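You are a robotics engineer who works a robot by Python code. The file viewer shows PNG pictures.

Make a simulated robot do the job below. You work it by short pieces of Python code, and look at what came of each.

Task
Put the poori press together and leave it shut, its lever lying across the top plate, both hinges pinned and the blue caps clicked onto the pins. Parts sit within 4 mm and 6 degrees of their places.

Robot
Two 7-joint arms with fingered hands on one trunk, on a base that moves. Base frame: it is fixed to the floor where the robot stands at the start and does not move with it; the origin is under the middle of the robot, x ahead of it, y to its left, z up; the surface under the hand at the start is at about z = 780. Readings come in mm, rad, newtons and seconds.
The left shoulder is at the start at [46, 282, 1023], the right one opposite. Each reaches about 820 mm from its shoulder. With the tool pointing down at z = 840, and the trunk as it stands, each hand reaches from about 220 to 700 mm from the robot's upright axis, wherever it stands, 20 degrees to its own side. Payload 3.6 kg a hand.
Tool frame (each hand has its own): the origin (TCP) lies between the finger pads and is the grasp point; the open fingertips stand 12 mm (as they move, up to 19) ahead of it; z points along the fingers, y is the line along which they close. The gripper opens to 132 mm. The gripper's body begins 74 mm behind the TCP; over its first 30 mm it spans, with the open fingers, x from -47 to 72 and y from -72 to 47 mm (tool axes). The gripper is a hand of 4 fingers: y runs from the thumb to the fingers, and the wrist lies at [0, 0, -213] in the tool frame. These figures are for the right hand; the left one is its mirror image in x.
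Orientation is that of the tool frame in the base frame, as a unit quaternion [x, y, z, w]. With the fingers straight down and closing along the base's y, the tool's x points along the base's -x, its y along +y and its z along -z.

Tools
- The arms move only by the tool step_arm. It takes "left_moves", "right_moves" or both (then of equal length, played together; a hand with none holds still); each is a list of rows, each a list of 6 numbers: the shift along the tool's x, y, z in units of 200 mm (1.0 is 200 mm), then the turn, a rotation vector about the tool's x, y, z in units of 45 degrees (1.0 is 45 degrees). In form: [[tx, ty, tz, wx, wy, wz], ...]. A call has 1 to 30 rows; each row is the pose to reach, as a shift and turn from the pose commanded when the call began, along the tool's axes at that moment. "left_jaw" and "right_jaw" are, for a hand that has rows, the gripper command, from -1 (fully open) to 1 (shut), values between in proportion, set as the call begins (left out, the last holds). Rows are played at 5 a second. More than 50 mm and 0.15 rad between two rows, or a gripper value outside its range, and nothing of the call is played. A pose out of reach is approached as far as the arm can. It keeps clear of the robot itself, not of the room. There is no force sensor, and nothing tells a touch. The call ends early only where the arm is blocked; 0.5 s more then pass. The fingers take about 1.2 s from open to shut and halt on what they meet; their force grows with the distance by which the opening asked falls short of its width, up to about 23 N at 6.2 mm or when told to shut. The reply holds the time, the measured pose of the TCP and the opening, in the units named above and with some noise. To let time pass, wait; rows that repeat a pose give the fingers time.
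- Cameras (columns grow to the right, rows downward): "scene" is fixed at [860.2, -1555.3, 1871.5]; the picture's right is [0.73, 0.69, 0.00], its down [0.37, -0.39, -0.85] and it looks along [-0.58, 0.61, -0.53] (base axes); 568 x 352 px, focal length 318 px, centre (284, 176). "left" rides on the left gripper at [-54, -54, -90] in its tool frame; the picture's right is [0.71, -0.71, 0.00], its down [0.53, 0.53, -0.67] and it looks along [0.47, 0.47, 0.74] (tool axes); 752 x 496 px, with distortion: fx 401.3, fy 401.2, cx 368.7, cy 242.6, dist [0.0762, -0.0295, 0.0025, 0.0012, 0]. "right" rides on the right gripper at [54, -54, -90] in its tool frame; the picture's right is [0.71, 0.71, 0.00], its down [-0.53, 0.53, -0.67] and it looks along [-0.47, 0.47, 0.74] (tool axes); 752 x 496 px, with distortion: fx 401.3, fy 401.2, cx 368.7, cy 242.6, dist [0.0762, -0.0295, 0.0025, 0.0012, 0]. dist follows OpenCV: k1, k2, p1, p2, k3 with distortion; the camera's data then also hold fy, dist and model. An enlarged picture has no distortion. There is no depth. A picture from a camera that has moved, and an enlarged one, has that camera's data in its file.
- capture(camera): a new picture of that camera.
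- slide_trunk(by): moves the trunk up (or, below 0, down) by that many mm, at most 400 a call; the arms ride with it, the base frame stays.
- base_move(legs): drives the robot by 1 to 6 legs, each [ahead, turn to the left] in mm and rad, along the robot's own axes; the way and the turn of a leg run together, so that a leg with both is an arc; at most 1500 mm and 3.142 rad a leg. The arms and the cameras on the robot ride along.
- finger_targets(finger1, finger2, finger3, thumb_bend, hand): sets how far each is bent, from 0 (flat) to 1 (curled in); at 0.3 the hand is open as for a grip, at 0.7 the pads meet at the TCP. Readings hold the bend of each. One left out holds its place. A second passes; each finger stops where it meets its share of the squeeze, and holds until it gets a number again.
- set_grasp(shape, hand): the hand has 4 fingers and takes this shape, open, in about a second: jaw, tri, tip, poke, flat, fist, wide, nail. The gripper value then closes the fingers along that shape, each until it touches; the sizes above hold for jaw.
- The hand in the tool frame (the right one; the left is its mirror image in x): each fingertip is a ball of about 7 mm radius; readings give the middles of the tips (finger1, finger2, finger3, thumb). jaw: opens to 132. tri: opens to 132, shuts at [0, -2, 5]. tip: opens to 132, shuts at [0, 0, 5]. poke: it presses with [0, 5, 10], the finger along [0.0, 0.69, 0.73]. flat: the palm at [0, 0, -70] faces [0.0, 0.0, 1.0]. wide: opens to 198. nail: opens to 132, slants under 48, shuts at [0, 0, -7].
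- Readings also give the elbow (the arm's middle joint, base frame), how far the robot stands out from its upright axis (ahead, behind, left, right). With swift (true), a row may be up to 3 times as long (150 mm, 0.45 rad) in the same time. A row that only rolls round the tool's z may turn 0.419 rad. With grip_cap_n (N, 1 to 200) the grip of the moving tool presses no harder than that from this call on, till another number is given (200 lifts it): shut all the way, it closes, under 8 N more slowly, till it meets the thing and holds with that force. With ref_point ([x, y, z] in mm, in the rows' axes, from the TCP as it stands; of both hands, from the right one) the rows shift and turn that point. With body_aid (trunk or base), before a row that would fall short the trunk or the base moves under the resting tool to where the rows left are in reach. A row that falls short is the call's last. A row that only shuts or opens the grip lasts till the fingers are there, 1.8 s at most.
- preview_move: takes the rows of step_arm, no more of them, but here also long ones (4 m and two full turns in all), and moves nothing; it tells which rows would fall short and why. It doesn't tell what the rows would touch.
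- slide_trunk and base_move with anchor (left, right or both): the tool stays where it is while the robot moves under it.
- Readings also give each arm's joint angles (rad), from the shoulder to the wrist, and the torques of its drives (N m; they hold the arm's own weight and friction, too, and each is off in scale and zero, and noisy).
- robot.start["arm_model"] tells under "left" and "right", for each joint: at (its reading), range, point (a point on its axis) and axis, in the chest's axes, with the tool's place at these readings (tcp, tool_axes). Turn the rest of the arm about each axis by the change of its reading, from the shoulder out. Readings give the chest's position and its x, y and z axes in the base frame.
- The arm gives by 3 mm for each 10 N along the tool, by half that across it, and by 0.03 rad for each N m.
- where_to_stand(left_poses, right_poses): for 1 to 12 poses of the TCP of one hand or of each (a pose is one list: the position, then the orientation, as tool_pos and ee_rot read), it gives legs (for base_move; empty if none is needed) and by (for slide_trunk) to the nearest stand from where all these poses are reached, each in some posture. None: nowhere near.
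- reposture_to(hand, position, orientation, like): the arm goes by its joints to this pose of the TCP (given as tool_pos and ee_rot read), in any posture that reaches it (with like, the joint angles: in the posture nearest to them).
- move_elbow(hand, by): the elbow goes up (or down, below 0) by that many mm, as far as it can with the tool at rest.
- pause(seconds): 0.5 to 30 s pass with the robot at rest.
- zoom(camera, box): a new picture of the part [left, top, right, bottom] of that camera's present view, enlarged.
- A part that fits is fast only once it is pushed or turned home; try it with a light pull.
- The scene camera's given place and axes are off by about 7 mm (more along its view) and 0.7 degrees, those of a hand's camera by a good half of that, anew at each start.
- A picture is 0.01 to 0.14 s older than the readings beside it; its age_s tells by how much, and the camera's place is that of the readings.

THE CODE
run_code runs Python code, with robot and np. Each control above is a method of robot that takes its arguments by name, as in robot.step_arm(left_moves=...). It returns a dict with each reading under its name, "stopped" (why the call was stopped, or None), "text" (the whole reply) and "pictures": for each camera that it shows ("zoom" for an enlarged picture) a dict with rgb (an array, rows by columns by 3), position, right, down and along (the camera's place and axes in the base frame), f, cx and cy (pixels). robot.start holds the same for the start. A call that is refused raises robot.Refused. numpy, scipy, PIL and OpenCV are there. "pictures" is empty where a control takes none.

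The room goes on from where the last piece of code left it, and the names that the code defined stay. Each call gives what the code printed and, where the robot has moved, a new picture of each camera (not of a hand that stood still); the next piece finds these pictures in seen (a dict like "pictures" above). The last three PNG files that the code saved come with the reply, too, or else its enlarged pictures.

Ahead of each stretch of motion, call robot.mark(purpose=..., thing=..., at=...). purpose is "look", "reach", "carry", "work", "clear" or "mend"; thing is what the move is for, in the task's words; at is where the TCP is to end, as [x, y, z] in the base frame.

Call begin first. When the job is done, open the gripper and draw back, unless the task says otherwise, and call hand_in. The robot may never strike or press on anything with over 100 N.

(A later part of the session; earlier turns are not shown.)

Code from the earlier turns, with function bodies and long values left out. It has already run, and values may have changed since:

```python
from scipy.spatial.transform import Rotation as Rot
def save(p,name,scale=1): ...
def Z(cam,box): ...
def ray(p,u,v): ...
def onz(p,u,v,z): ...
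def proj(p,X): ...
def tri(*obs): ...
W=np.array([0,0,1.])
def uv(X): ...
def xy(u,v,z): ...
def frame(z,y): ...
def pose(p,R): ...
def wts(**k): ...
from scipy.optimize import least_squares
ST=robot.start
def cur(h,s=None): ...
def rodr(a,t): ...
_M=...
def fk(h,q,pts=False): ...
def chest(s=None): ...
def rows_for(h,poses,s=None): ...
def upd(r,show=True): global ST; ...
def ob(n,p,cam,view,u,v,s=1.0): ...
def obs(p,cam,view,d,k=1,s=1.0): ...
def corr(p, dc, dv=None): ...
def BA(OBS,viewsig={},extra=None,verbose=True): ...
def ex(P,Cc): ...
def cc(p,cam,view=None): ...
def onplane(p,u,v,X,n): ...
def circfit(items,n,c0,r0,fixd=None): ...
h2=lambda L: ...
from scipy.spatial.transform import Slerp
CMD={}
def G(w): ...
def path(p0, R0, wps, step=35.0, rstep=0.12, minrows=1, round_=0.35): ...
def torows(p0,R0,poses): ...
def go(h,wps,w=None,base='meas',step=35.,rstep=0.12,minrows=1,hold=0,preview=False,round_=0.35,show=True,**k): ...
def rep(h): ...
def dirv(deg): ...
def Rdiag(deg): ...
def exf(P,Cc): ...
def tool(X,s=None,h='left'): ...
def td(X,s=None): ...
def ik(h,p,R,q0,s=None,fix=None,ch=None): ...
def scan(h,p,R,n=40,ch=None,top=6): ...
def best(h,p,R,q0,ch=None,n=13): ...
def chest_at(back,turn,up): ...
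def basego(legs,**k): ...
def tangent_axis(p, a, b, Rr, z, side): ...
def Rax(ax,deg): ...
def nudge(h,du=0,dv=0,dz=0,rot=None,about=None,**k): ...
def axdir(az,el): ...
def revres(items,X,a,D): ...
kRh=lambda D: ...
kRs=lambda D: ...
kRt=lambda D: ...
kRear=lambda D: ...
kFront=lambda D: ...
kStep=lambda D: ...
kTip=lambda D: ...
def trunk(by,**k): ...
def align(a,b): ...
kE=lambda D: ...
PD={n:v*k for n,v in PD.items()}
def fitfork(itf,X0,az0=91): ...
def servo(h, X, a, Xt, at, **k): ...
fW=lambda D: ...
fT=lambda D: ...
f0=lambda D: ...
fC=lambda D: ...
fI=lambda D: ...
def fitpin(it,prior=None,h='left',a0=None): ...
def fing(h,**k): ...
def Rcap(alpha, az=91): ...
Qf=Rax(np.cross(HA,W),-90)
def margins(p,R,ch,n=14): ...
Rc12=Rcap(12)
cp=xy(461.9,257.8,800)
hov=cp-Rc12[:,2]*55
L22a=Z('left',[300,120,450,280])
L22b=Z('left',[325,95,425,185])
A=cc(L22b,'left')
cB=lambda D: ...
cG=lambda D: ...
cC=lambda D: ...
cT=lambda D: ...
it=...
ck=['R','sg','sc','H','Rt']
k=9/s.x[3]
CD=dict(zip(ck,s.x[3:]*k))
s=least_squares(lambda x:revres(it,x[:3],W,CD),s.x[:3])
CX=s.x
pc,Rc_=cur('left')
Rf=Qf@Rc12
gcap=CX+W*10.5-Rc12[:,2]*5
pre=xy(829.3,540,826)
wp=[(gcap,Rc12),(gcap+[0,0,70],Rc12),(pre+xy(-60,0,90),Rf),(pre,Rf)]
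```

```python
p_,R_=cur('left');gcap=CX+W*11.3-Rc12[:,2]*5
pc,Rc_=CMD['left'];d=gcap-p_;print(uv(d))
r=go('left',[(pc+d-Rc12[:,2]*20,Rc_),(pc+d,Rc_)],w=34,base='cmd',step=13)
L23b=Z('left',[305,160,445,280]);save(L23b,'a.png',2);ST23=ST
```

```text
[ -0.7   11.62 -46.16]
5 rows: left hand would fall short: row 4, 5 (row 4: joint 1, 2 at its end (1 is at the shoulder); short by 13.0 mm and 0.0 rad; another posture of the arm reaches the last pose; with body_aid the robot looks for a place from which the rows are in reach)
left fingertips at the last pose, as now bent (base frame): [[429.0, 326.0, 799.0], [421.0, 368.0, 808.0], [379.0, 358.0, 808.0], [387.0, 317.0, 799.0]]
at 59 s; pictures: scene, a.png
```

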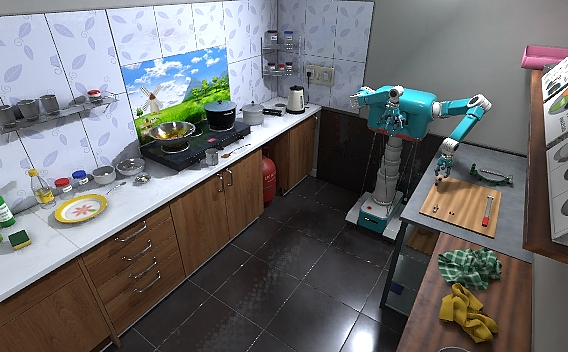

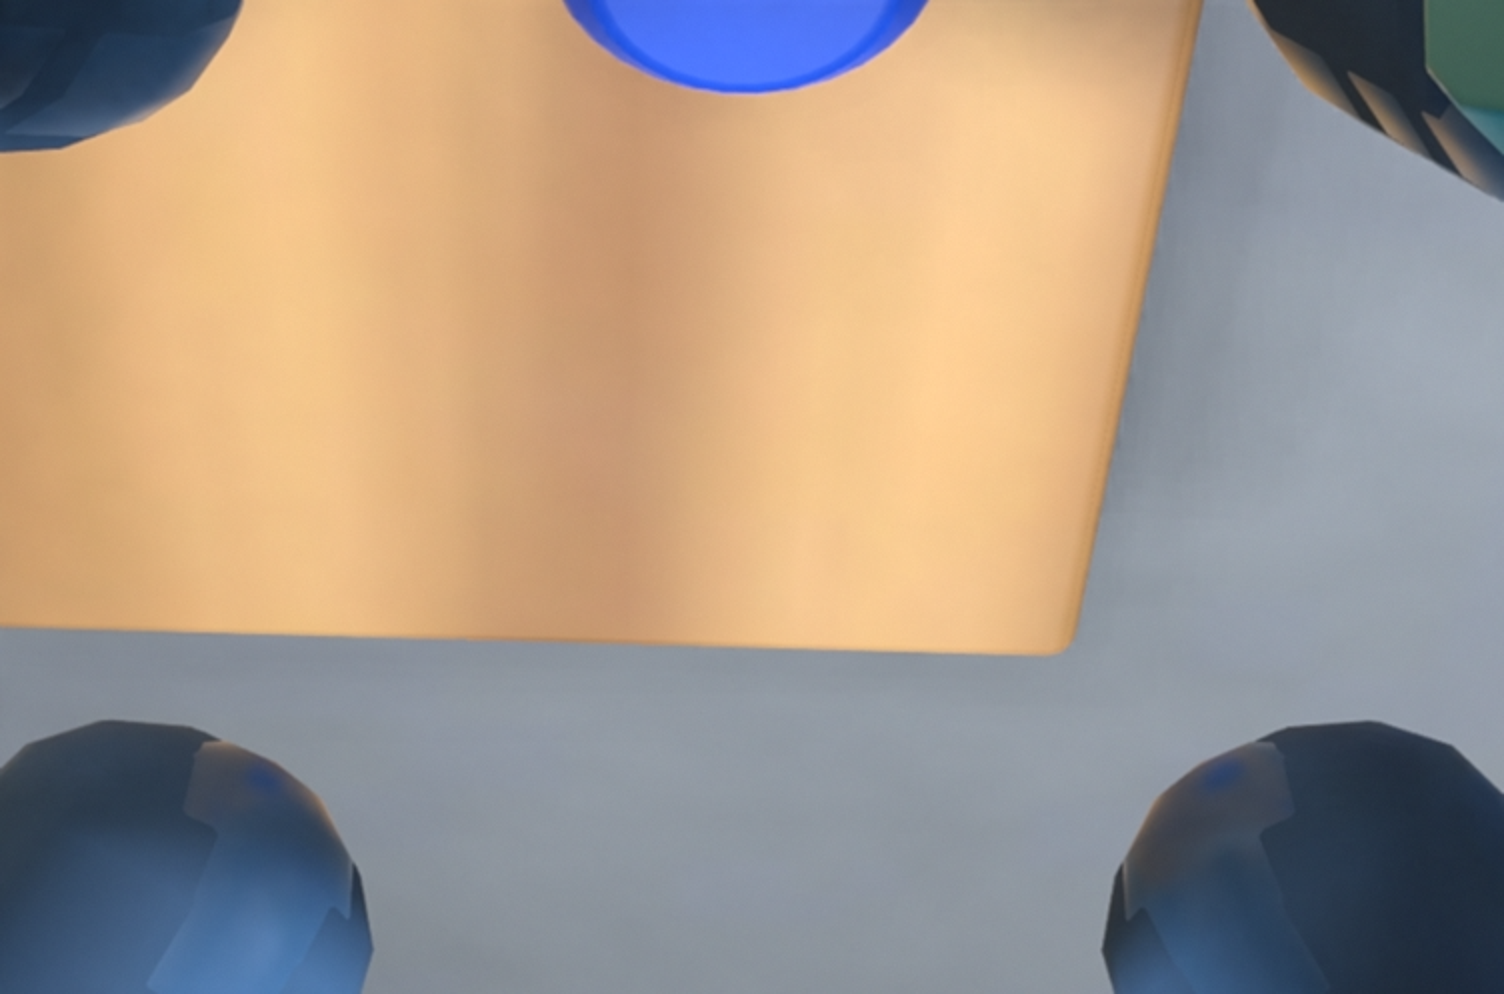

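```python
def chest_h(up):
    c,C=chest();hd=ST['robot x, y, heading'][2];F=np.array([np.cos(hd),np.sin(hd),0]);Lf=np.cross(W,F)
    return c+W*up-F*0.125*up,Rax(Lf,np.degrees(-0.00062*up))@C
qn=np.array(ST['left_joint angles'])
for up in (0,-46,-80):
    print(up,best('left',gcap,Rc12,qn,ch=chest_h(up)),best('left',gcap+[0,0,46],Rc12,qn,ch=chest_h(up))[:2])
go('left',[(pc+d*[1,1,0],Rc_)],base='cmd',step=13,preview=True)
```

```text
0 (np.float64(-10.353317507740705), array([-1.15,  2.57,  0.57,  1.77, -0.94,  0.82, -0.35]), None) (np.float64(0.03955868327452361), array([-1.07,  2.53,  0.6 ,  1.77, -0.92,  0.98, -0.35]))
-46 (np.float64(0.07091238529813415), array([-1.03,  2.49,  0.61,  1.8 , -0.95,  0.98, -0.33]), array([ 547.,  413., 1207.])) (np.float64(0.15200805389517225), array([-0.93,  2.41,  0.65,  1.82, -0.96,  1.13, -0.31]))
-80 (np.float64(0.15674236445333412), array([-0.93,  2.41,  0.64,  1.84, -0.98,  1.1 , -0.3 ]), array([ 561.,  430., 1180.])) (np.float64(0.22891463192315564), array([-0.84,  2.34,  0.7 ,  1.84, -0.98,  1.26, -0.28]))
1 rows: every row is in reach
left fingertips at the last pose, as now bent (base frame): [[429.0, 326.0, 846.0], [421.0, 368.0, 855.0], [379.0, 358.0, 854.0], [387.0, 317.0, 846.0]]
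at 59 s; pictures: scene
```

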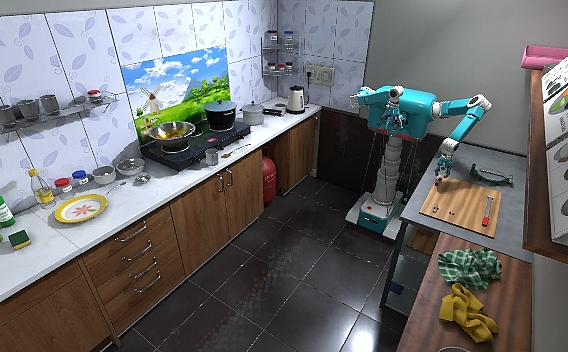

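```python
r=go('left',[(pc+d*[1,1,0],Rc_)],w=34,base='cmd',step=8)
r=trunk(-39);rep('left')
L23b=Z('left',[305,150,445,280]);save(L23b,'a.png',2);ST23=ST
```

```text
t 60.2 stopped None left uv [461.62 258.06 854.3 ] z [-0.002, 0.203, -0.979] y [0.697, 0.702, 0.144] w 33.5 bend [0.62, 0.62, 0.62, 0.6]
  err [0.22 0.07 0.5 ] [-0.29 -0.07 -0.2 ]
  tips [[-19.9, 0.2, 3.6], [0.3, 20.3, 4.4], [20.0, -0.2, 3.4], [-0.8, -20.6, 4.4]] 
  q [-1.045, 2.531, 0.578, 1.775, -0.906, 0.969, -0.361] tq [9.78, 1.83, 2.71, -2.91, -0.05, 0.22, 0.01] elbow [ 538.62  414.14 1254.8 ] chest [  66.52  632.02 1107.4 ]
chest [  65.52  627.94 1070.7 ] [0.1499, -0.9865, -0.0654] None
t 61.3 stopped None left uv [462.09 258.38 814.7 ] z [-0.002, 0.203, -0.979] y [0.697, 0.702, 0.144] w 34.1 bend [0.6, 0.6, 0.6, 0.6]
  err [0. 0. 0.] [0. 0. 0.]
  tips [[-23.5, 0.2, 5.5], [0.3, 22.9, 4.1], [23.2, -0.5, 5.4], [0.2, -23.5, 4.8]] 
  q [-0.963, 2.555, 0.487, 1.801, -0.855, 0.925, -0.391] tq [9.47, 2.23, 2.57, -2.97, -0.11, 0.08, 0.01] elbow [ 530.46  410.93 1230.1 ] chest [  65.52  627.94 1070.7 ]
at 61 s; pictures: scene, right, left, a.png
```

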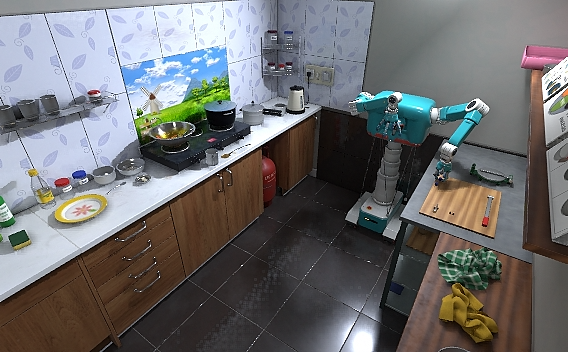

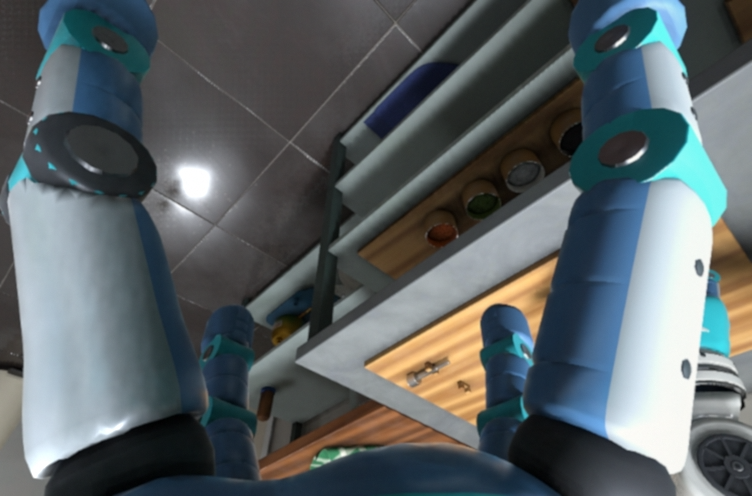

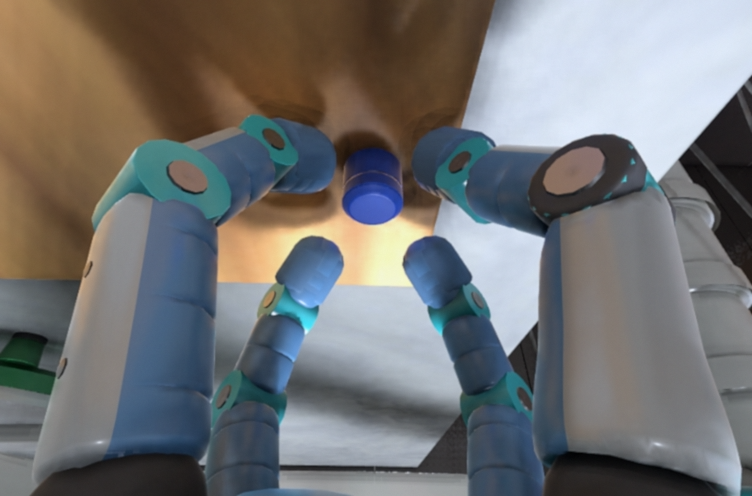

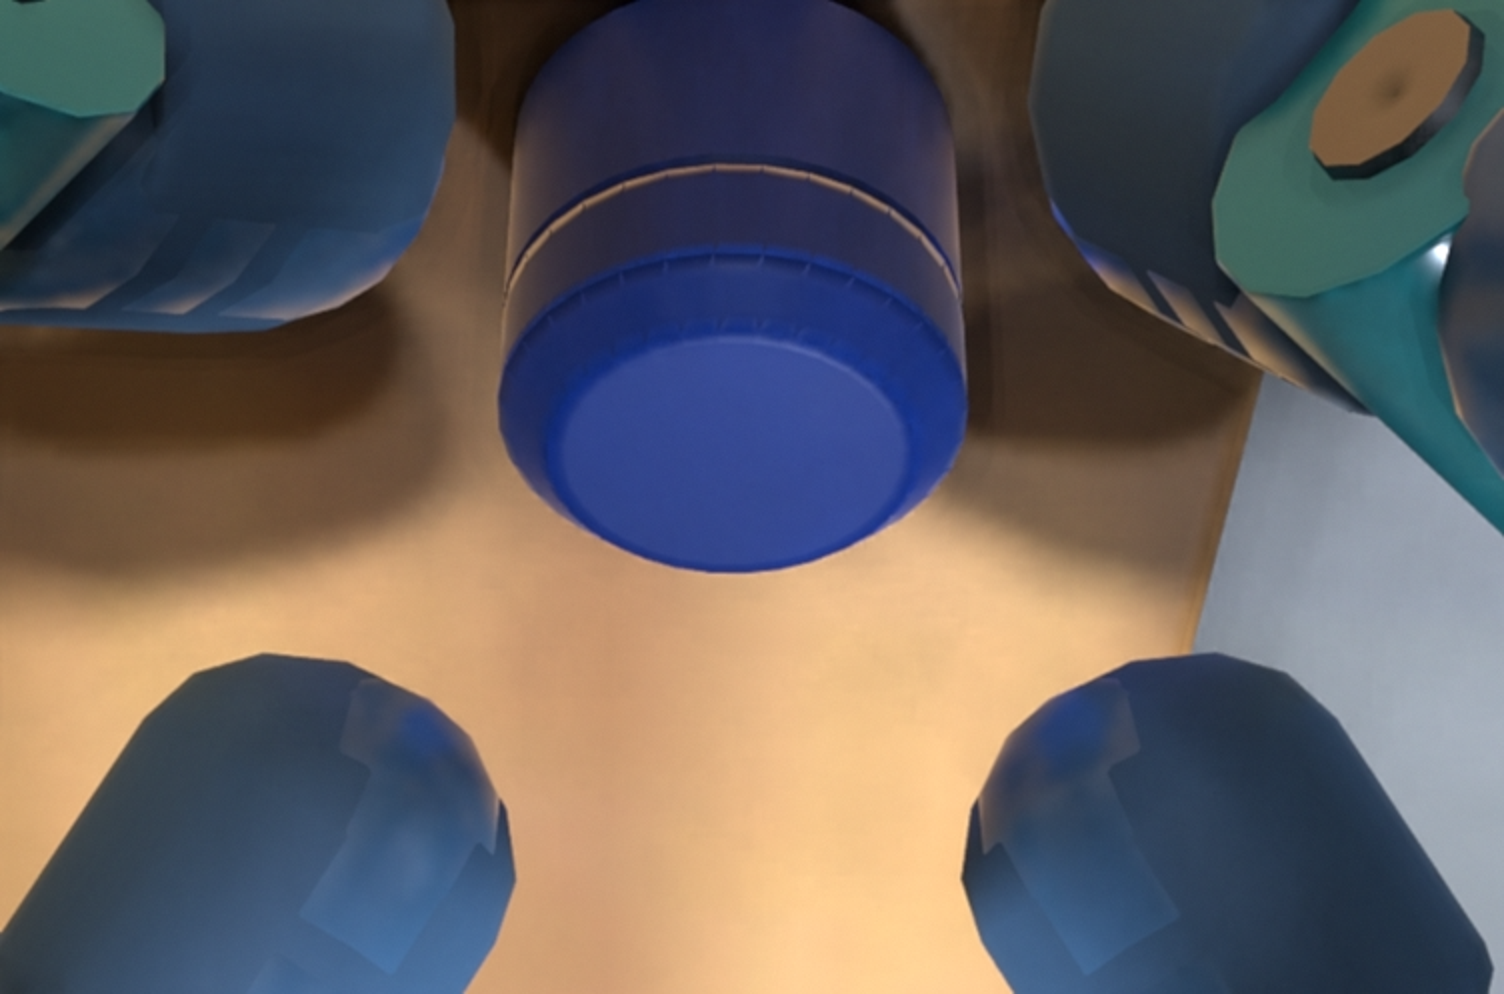

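```python
A=cc(L23b,'left')
it=[(A,'rim',cG,[(737,162)]),(A,'rim',cC,[(737,247)]),(A,'rim',cT,[(558,453),(908,453),(735,336),(733,567)]),(A,'side',kE,[(511,180),(956,180),(499,400),(968,400)])]
s=least_squares(lambda x:revres(it,x,W,CD),CX);CX=s.x;res=np.abs(s.fun).max();print(uv(CX),res,td(CX+W*11.3));assert res<0.3
p_,R_=cur('left');gcap=CX+W*11.0-R_[:,2]*5;d=gcap-p_;print(uv(d));assert np.linalg.norm(d)<12
r=nudge('left',*uv(d),step=5)
pc,Rc_=CMD['left']
r=go('left',[(pc,Rc_)],w=0,base='cmd',grip_cap_n=8)
L24b=Z('left',[305,150,445,290]);save(L24b,'a.png',2)
```

```text
[461.54 257.21 792.52] 0.0841508357183045 [-3.34  0.58 10.42]
[-0.54 -2.18 -6.28]
t 62.4 stopped None left uv [461.43 254.43 809.4 ] z [-0.002, 0.203, -0.979] y [0.697, 0.702, 0.144] w 34.1 bend [0.6, 0.6, 0.6, 0.6]
  err [-0.13 -1.76  0.98] [0. 0. 0.]
  tips [[-23.5, 0.2, 5.5], [0.3, 22.9, 4.1], [23.2, -0.5, 5.4], [0.2, -23.5, 4.8]] 
  q [-0.991, 2.571, 0.496, 1.784, -0.85, 0.911, -0.396] tq [10.33, 1.13, 2.11, -2.6, -0.13, 0.19, 0.05] elbow [ 528.27  408.61 1222.4 ] chest [  65.56  627.62 1070.6 ]
t 64.1 stopped None left uv [461.66 254.59 809.4 ] z [-0.002, 0.203, -0.979] y [0.697, 0.702, 0.144] w 15.4 bend [0.68, 0.66, 0.66, 0.66]
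  err [ 0.11 -1.6   0.98] [0. 0. 0.]
  tips [[-11.0, 0.5, 4.8], [-0.2, 15.9, 4.2], [14.1, -0.4, 4.3], [-0.8, -12.0, 3.9]] 
  q [-0.99, 2.571, 0.496, 1.785, -0.85, 0.913, -0.396] tq [9.78, 1.76, 2.2, -2.66, -0.1, 0.18, 0.04] elbow [ 528.27  408.61 1222.4 ] chest [  65.56  627.62 1070.6 ]
at 64 s; pictures: scene, left, a.png
```

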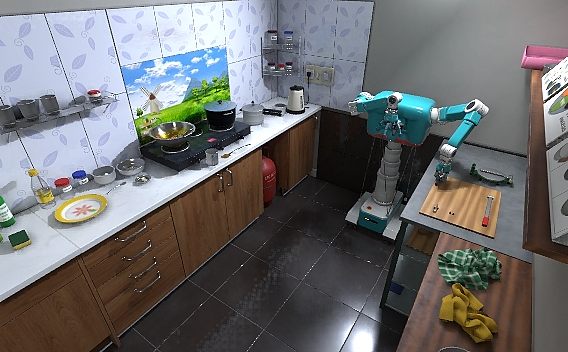

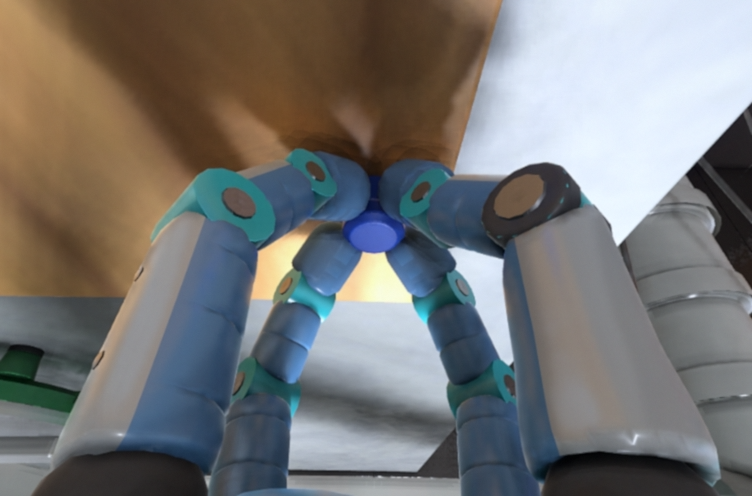

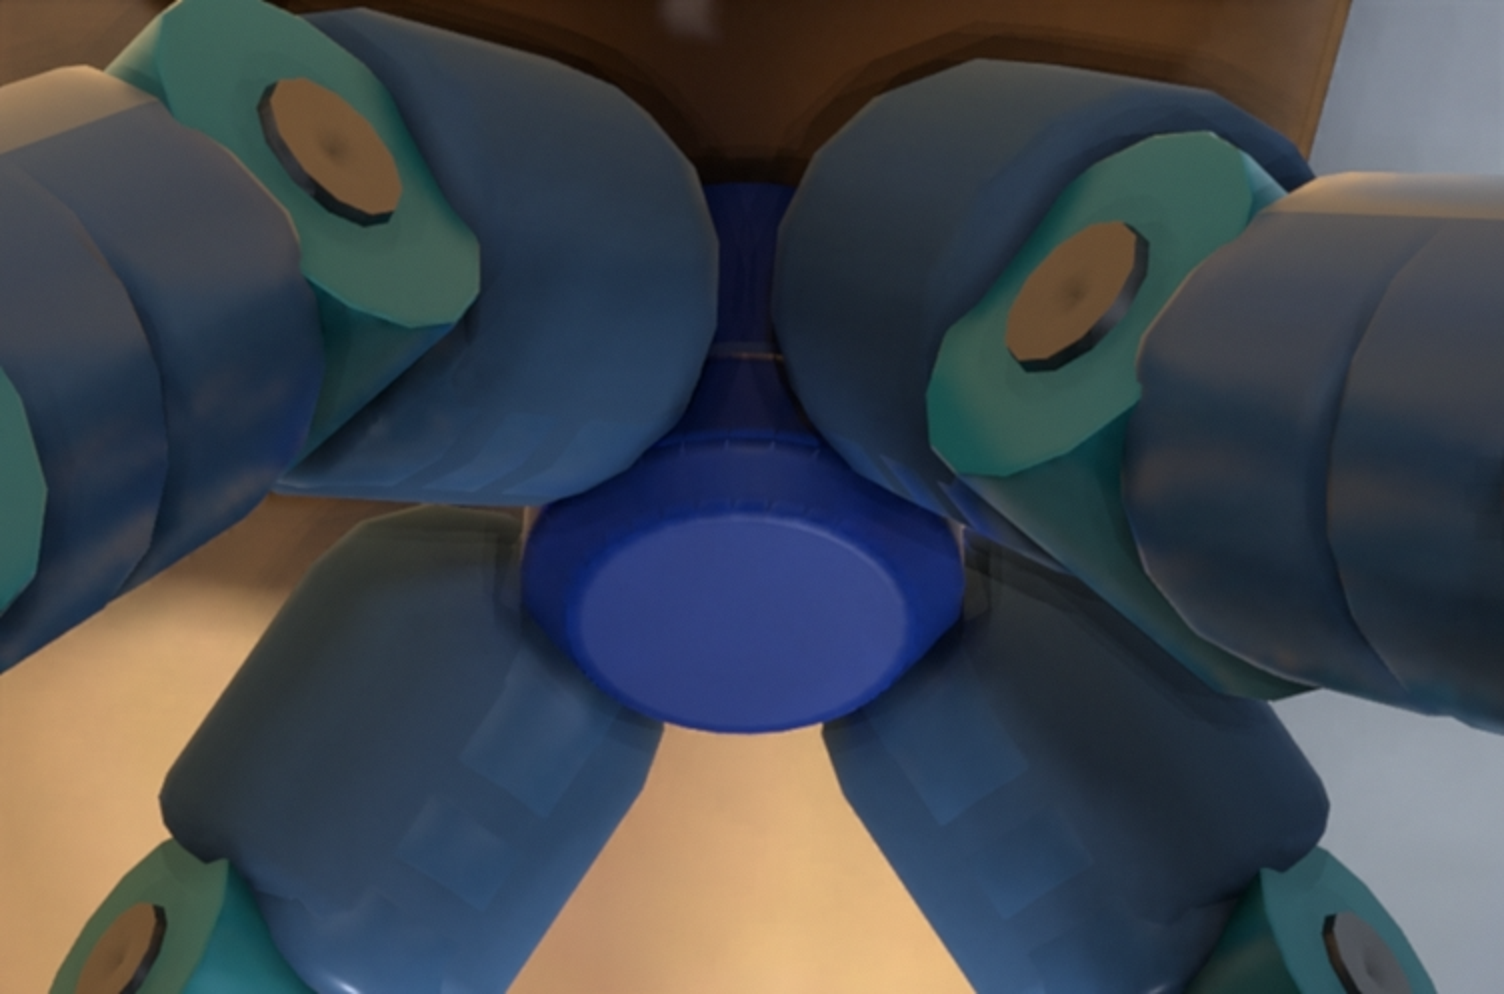

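```python
robot.mark(purpose='carry',thing='blue cap',at=[float(x) for x in xy(829.5,515,823)])
r=trunk(35);rep('left')
L25b=Z('left',[305,150,445,290]);save(L25b,'a.png',2)
```

```text
chest [  66.84  631.04 1104.3 ] [0.1501, -0.9875, -0.0475] None
t 65.2 stopped None left uv [461.05 254.1  844.8 ] z [-0.002, 0.203, -0.979] y [0.697, 0.702, 0.144] w 15.3 bend [0.68, 0.66, 0.66, 0.66]
  err [0. 0. 0.] [0. 0. 0.]
  tips [[-11.0, 0.5, 4.8], [-0.2, 15.9, 4.2], [14.1, -0.4, 4.3], [-0.8, -12.0, 3.9]] 
  q [-1.051, 2.559, 0.555, 1.761, -0.88, 0.941, -0.38] tq [10.59, 0.61, 2.25, -2.29, -0.11, 0.25, 0.07] elbow [ 533.56  410.64 1253.3 ] chest [  66.84  631.04 1104.3 ]
at 65 s; pictures: scene, right, left, a.png
```

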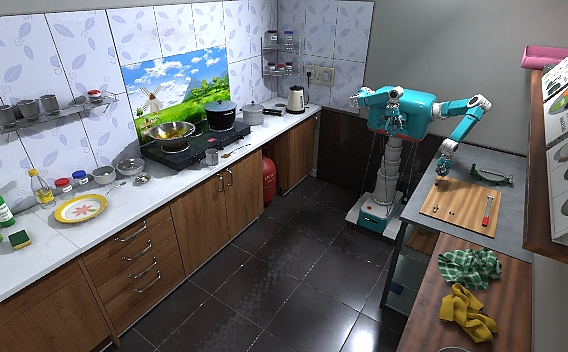

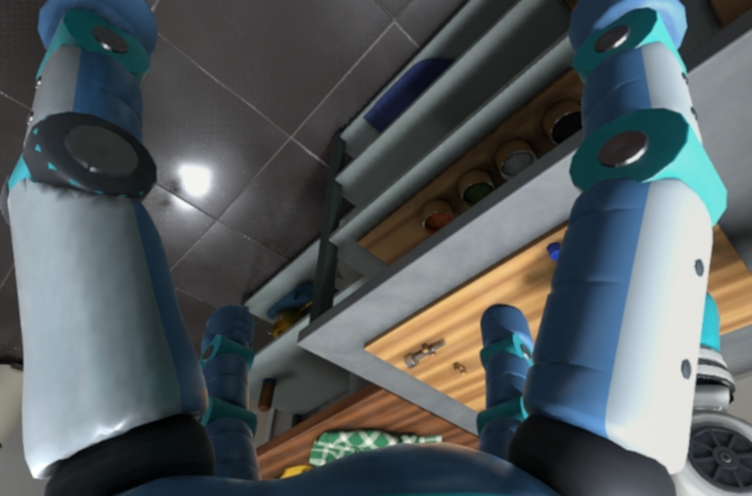

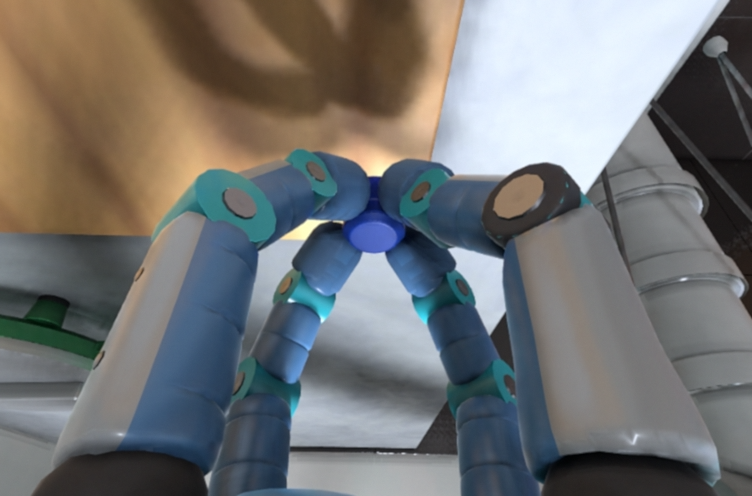

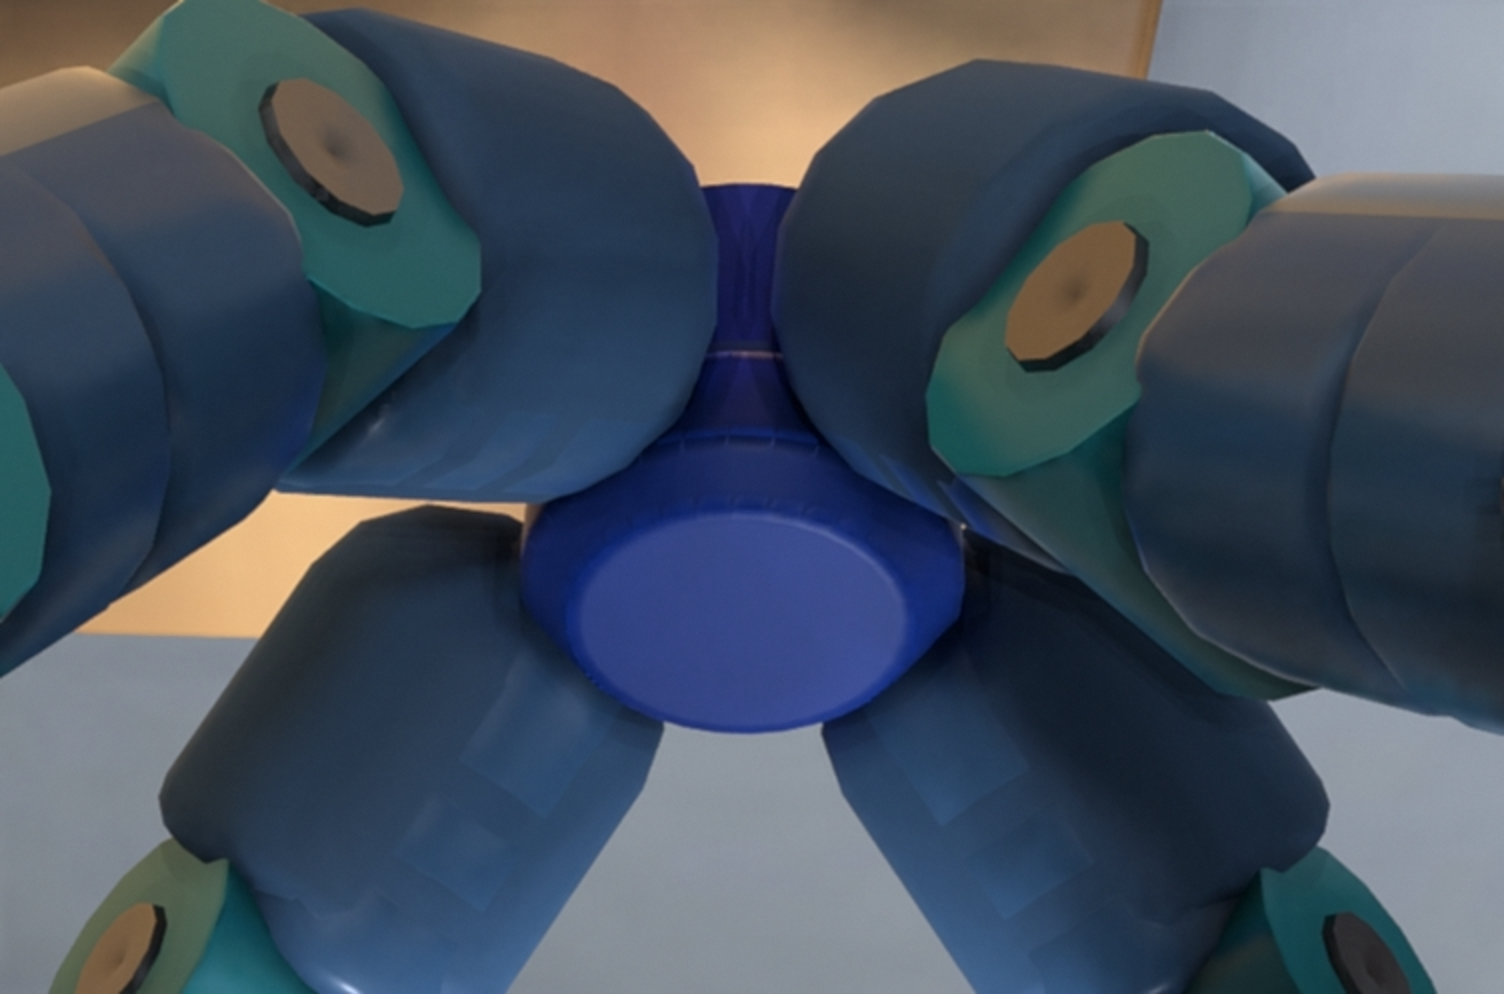

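```python
def fitcap(it,a0,h='left'):
    p_,R_=cur(h);X0=p_+R_[:,2]*5-a0*11;e1=np.cross(a0,R_@np.array([1,1,0.]));e1/=np.linalg.norm(e1);e2=np.cross(a0,e1)
    ax=lambda x:(a0+x[3]*e1+x[4]*e2)/np.linalg.norm(a0+x[3]*e1+x[4]*e2)
    s=least_squares(lambda x:revres(it,x[:3],ax(x),CD),np.r_[X0,0,0],x_scale=[1,1,1,.05,.05]);a=ax(s.x);X=s.x[:3];res=np.abs(s.fun).max()
    print('mouth',uv(X),'axis',uv(a).round(3).tolist(),'in hand',td(X),np.degrees(np.arcsin(td(p_+a)[:2])),'res',res.round(2));assert res<0.4
    return X,a
A=cc(L25b,'left')
itc=lambda A:[(A,'rim',cB,[(748,184)]),(A,'rim',cG,[(747,349)]),(A,'rim',cC,[(746,432)]),(A,'rim',cT,[(579,619),(908,622),(745,516),(743,728)]),(A,'side',kE,[(522,570),(965,575)])]
X,a=fitcap(itc(A),W)
p_,R_=cur('left');mT=R_.T@(X-p_);caT=R_.T@a
HA=dirv(91.05);HL=xy(830.8,448.5,821.8);TIP=HL+HA*(PD['L']-PD['Lh']);print('pin tip',uv(TIP))
Rf=Qf@Rc12;Rf=align(Rf@caT,HA)@Rf
pre=TIP+HA*22+W*22-Rf@mT;print(uv(pre),uv(Rf[:,2]))
Rm=Slerp([0,1],Rot.from_matrix([R_,Rf]))
wp=[(p_+xy(60,50,60),Rm(0.12).as_matrix()),(pre+xy(-50,-10,70),Rm(0.93).as_matrix()),(pre,Rf)]
go('left',wp+[(pre-W*22,Rf),(pre-W*22-HA*35,Rf)],step=36,rstep=0.11,preview=True)
r=go('left',wp,step=36,rstep=0.11)
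```

```text
mouth [460.73 258.79 828.08] axis [-0.004, -0.066, 0.998] in hand [ 1.21  0.28 17.32] [7.91 0.22] res 0.11
pin tip [829.65 511.11 821.8 ]
[829.29 550.1  847.38] [ 0.01 -0.99 -0.14]
23 rows: every row is in reach
left fingertips at the last pose, as now bent (base frame): [[724.0, 662.0, 833.0], [726.0, 667.0, 815.0], [705.0, 662.0, 815.0], [708.0, 660.0, 834.0]]
t 70.1 stopped None left uv [827.4  552.37 849.4 ] z [0.018, -0.989, -0.145] y [0.704, 0.116, -0.701] w 13.6 bend [0.67, 0.66, 0.66, 0.66]
  err [-1.89  2.27  2.02] [ 0.42 -0.03  0.24]
  tips [[-11.0, 0.5, 4.8], [-0.2, 15.9, 4.2], [14.1, -0.4, 4.3], [0.6, -10.3, 4.8]] 
  q [-0.541, 0.572, 1.388, 1.051, -1.056, 1.503, -2.344] tq [-6.55, 11.25, 2.22, 3.64, 0.46, -0.01, 0.1] elbow [533.88 760.81 908.  ] chest [  66.55  632.73 1103.  ]
at 70 s; pictures: scene, left
```

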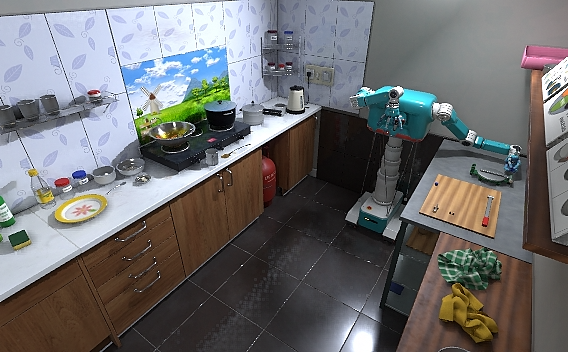

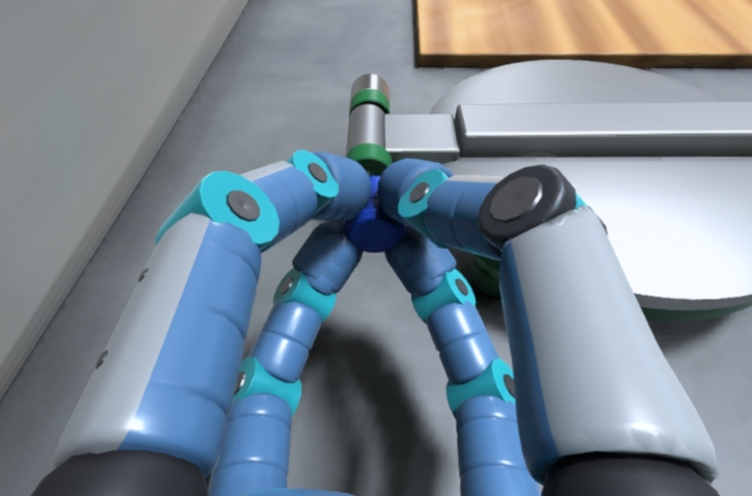

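```python
L26a=Z('left',[305,65,445,195]);L26b=Z('left',[305,150,445,290]);S26=Z('scene',[440,115,535,195]);ST26=ST
save(L26a,'a.png',2);save(L26b,'b.png',2);save(S26,'c.png',2)
c,C=chest();p,R,Pj=fk('left',ST['left_joint angles'],True);print([uv(c+C@x).round().tolist() for x in Pj])
q=np.array(ST['left_joint angles']);m=_M['left'];Rj=np.eye(3)
for i in range(5): Rj=Rj@rodr(m['ax'][i],q[i]-m['at'][i])
print('joint6 axis',uv(C@Rj@m['ax'][5]))
```

```text
[[280.0, 605.0, 1103.0], [348.0, 612.0, 1107.0], [397.0, 660.0, 1043.0], [535.0, 760.0, 904.0], [628.0, 774.0, 881.0], [824.0, 765.0, 881.0], [825.0, 710.0, 873.0]]
joint6 axis [ 0.01  0.14 -0.99]
at 70 s; pictures: a.png, b.png, c.png
```

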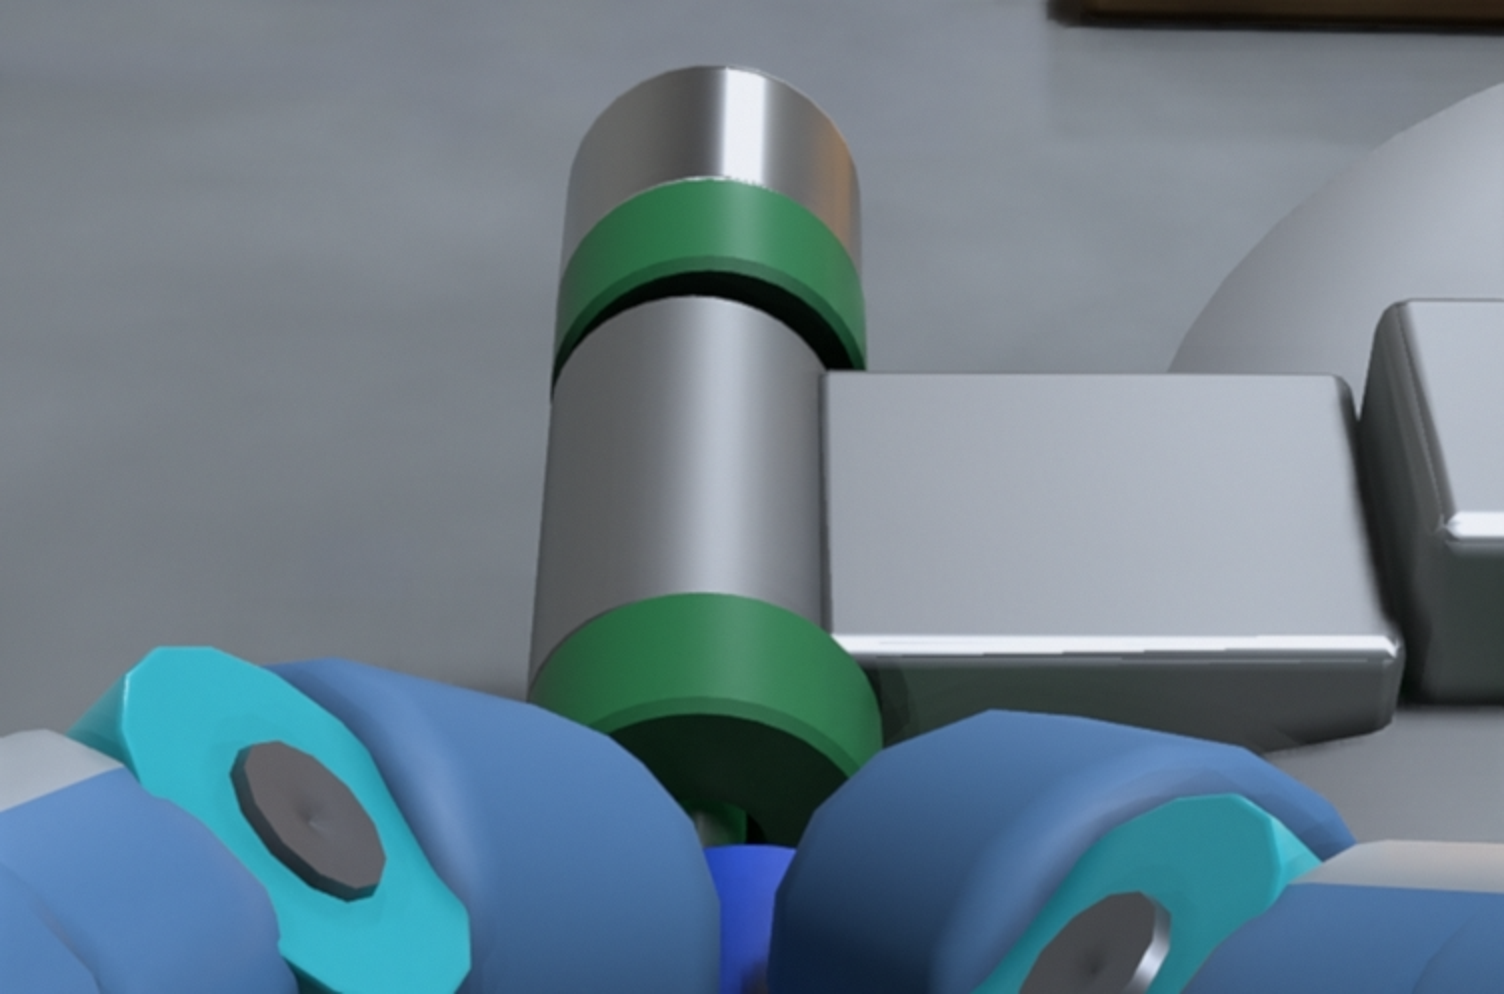

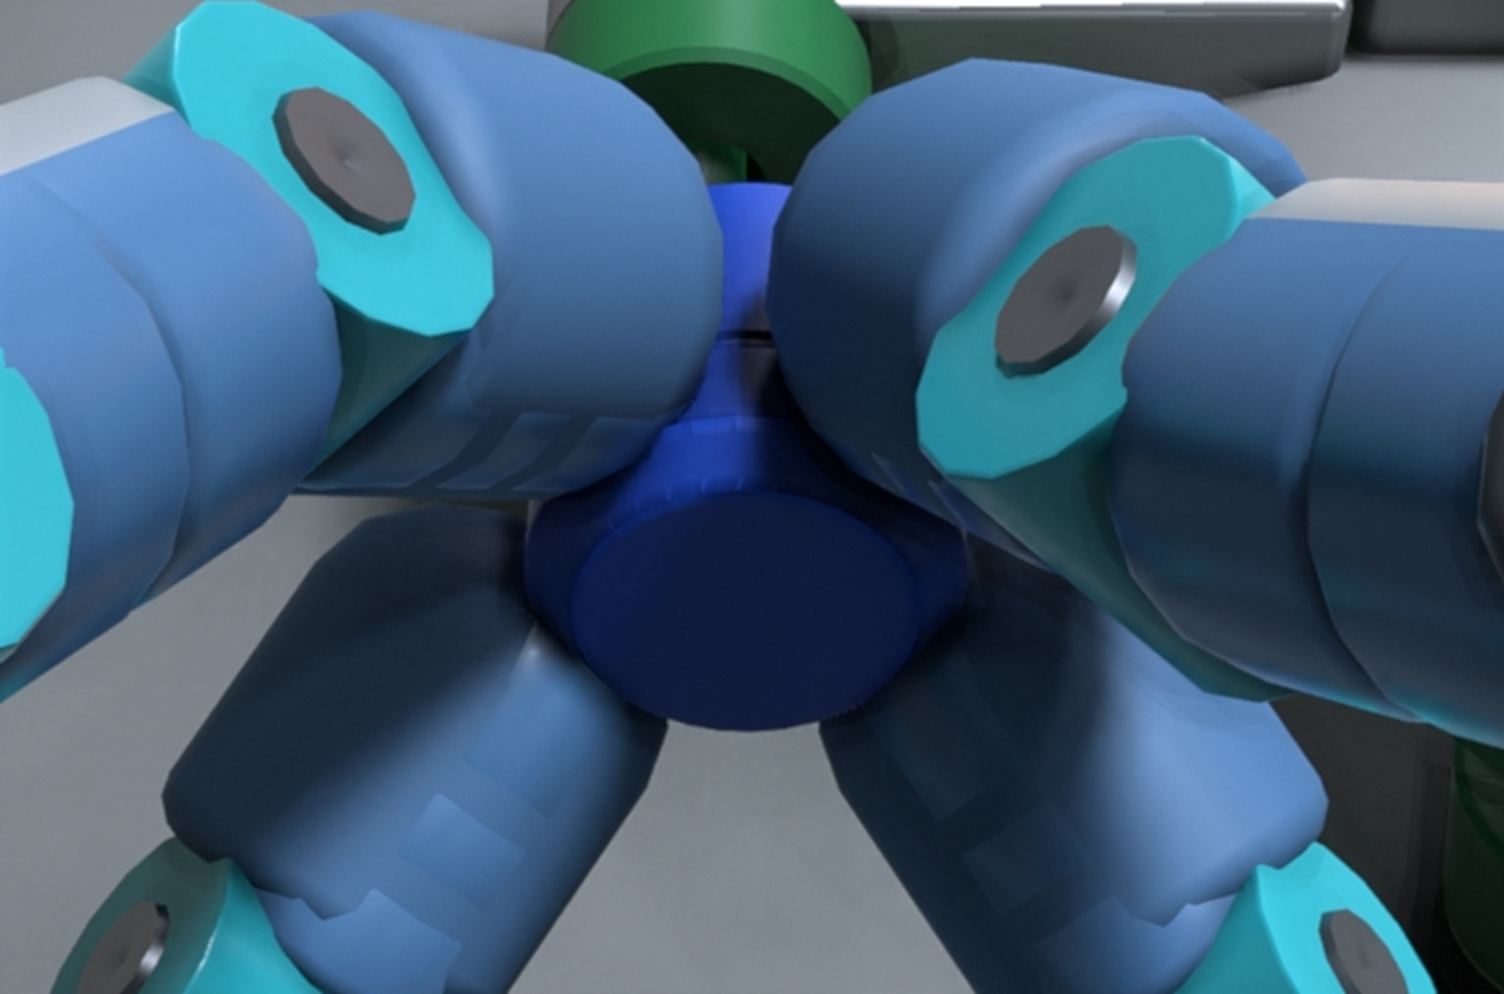

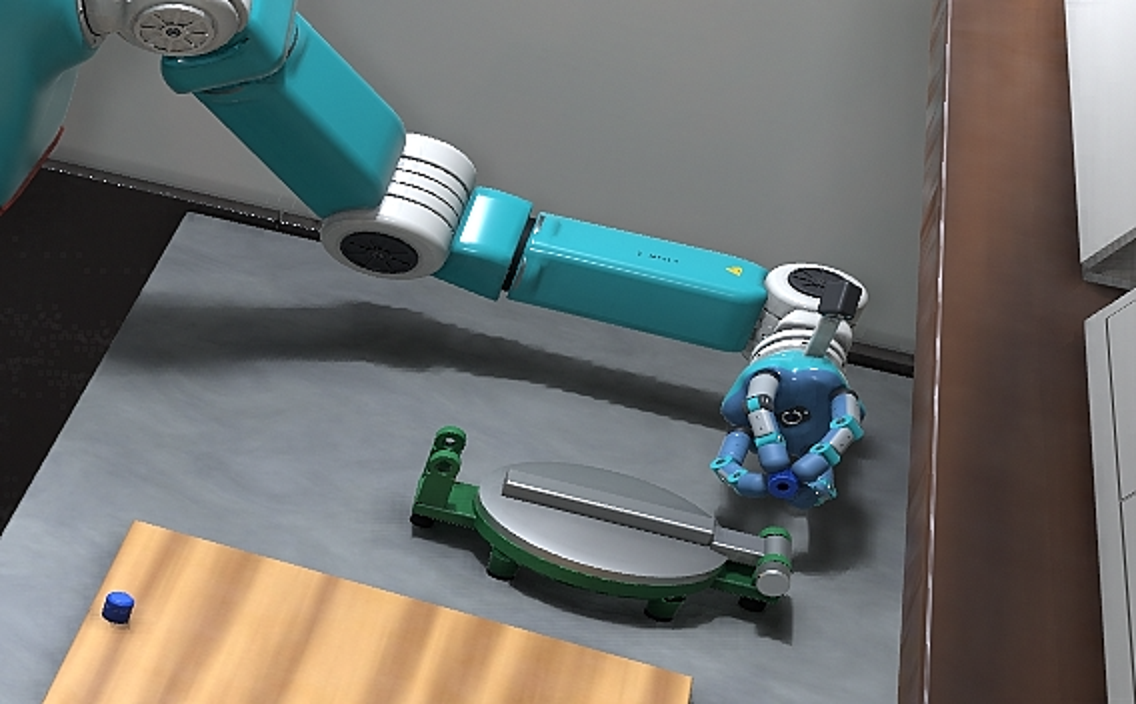

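```python
A=cc(L26a,'left');B=cc(L26b,'left')
it=[(B,'rim',cB,[(750,182)]),(B,'rim',cG,[(749,336)]),(B,'rim',cC,[(748,417)]),(B,'rim',lambda D:(D['H'],D['Rt']+0.3),[(571,610),(920,612),(746,490),(745,731)]),(B,'side',kE,[(525,570),(968,570)])]
X,a=fitcap(it,HA)
itf=[(A,'side',kE,[(553,370),(867,350),(530,720),(883,735)]),(A,'rim',f0,[(711,181)]),(A,'rim',fT,[(709,256)]),(A,'rim',fI,[(707,593)]),(A,'rim',fW,[(705,698)])]
HL,HA=fitfork(itf,HL)
s=least_squares(lambda x:revres([(A,'rim',lambda D:(1.0,10),[(716,66)])],HL-HA*x[0],HA,PD),[16]);print('head rear at',s.x)
TIP=HL+HA*(PD['L']-PD['Lh']);print(uv(TIP))
print('thin pin right side',revres([(A,'side',kRt,[(746,830)])],HL,HA,PD))
S26b=Z('scene',[497,162,517,182]);save(S26b,'a.png',2)
```

```text
mouth [827.42 537.04 845.34] axis [-0.014, 0.998, 0.059] in hand [ 1.8   0.26 15.76] [ 4.94 -0.24] res 0.17
hole [831.75 447.23 821.41] 91.35541890522315 0.12
head rear at [14.57]
[830.27 509.84 821.41]
thin pin right side [np.float64(-0.8063619226168419)]
at 70 s; pictures: a.png
```

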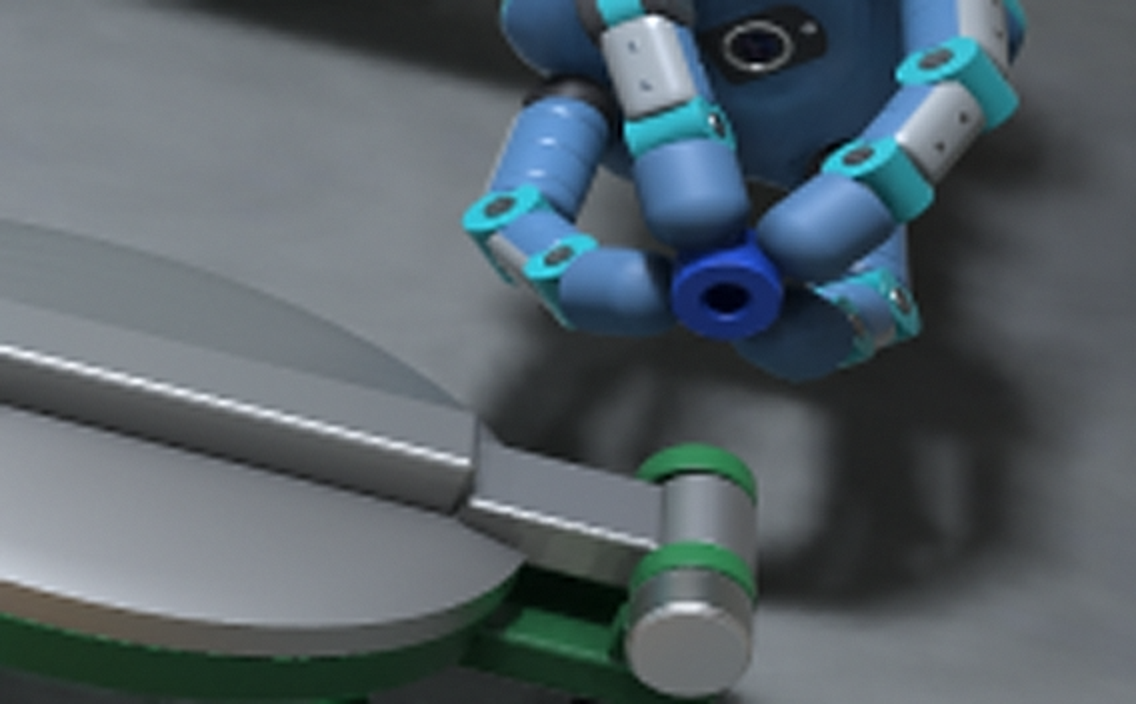

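```python
TIPc=TIP+xy(0.8,0,-0.6)
at=axdir(91.35,1.9)
r=servo('left',X,a,TIPc+HA*15,at,step=9)
L27a=Z('left',[305,95,445,225]);L27b=Z('left',[305,150,445,290]);S27=Z('scene',[490,155,520,190])
save(L27a,'a.png',2);save(L27b,'b.png',2);save(S27,'c.png',2)
```

```text
shift [  3.15 -12.1  -24.92] turn [-1.48 -0.05  0.53]
t 71.6 stopped None left uv [830.89 542.02 822.6 ] z [0.03, -0.992, -0.119] y [0.701, 0.106, -0.706] w 13.9 bend [0.68, 0.66, 0.66, 0.66]
  err [-1.55  4.02  0.14] [0.4  0.19 0.42]
  tips [[-11.0, 0.5, 4.8], [0.3, 15.0, 4.9], [15.3, -0.4, 4.3], [0.6, -10.3, 4.8]] 
  q [-0.485, 0.583, 1.365, 0.948, -1.061, 1.504, -2.429] tq [-6.04, 12.17, 2.25, 3.71, 0.54, 0.08, 0.09] elbow [540.48 743.94 895.5 ] chest [  66.44  632.65 1102.9 ]
at 72 s; pictures: scene, left, a.png, b.png, c.png
```

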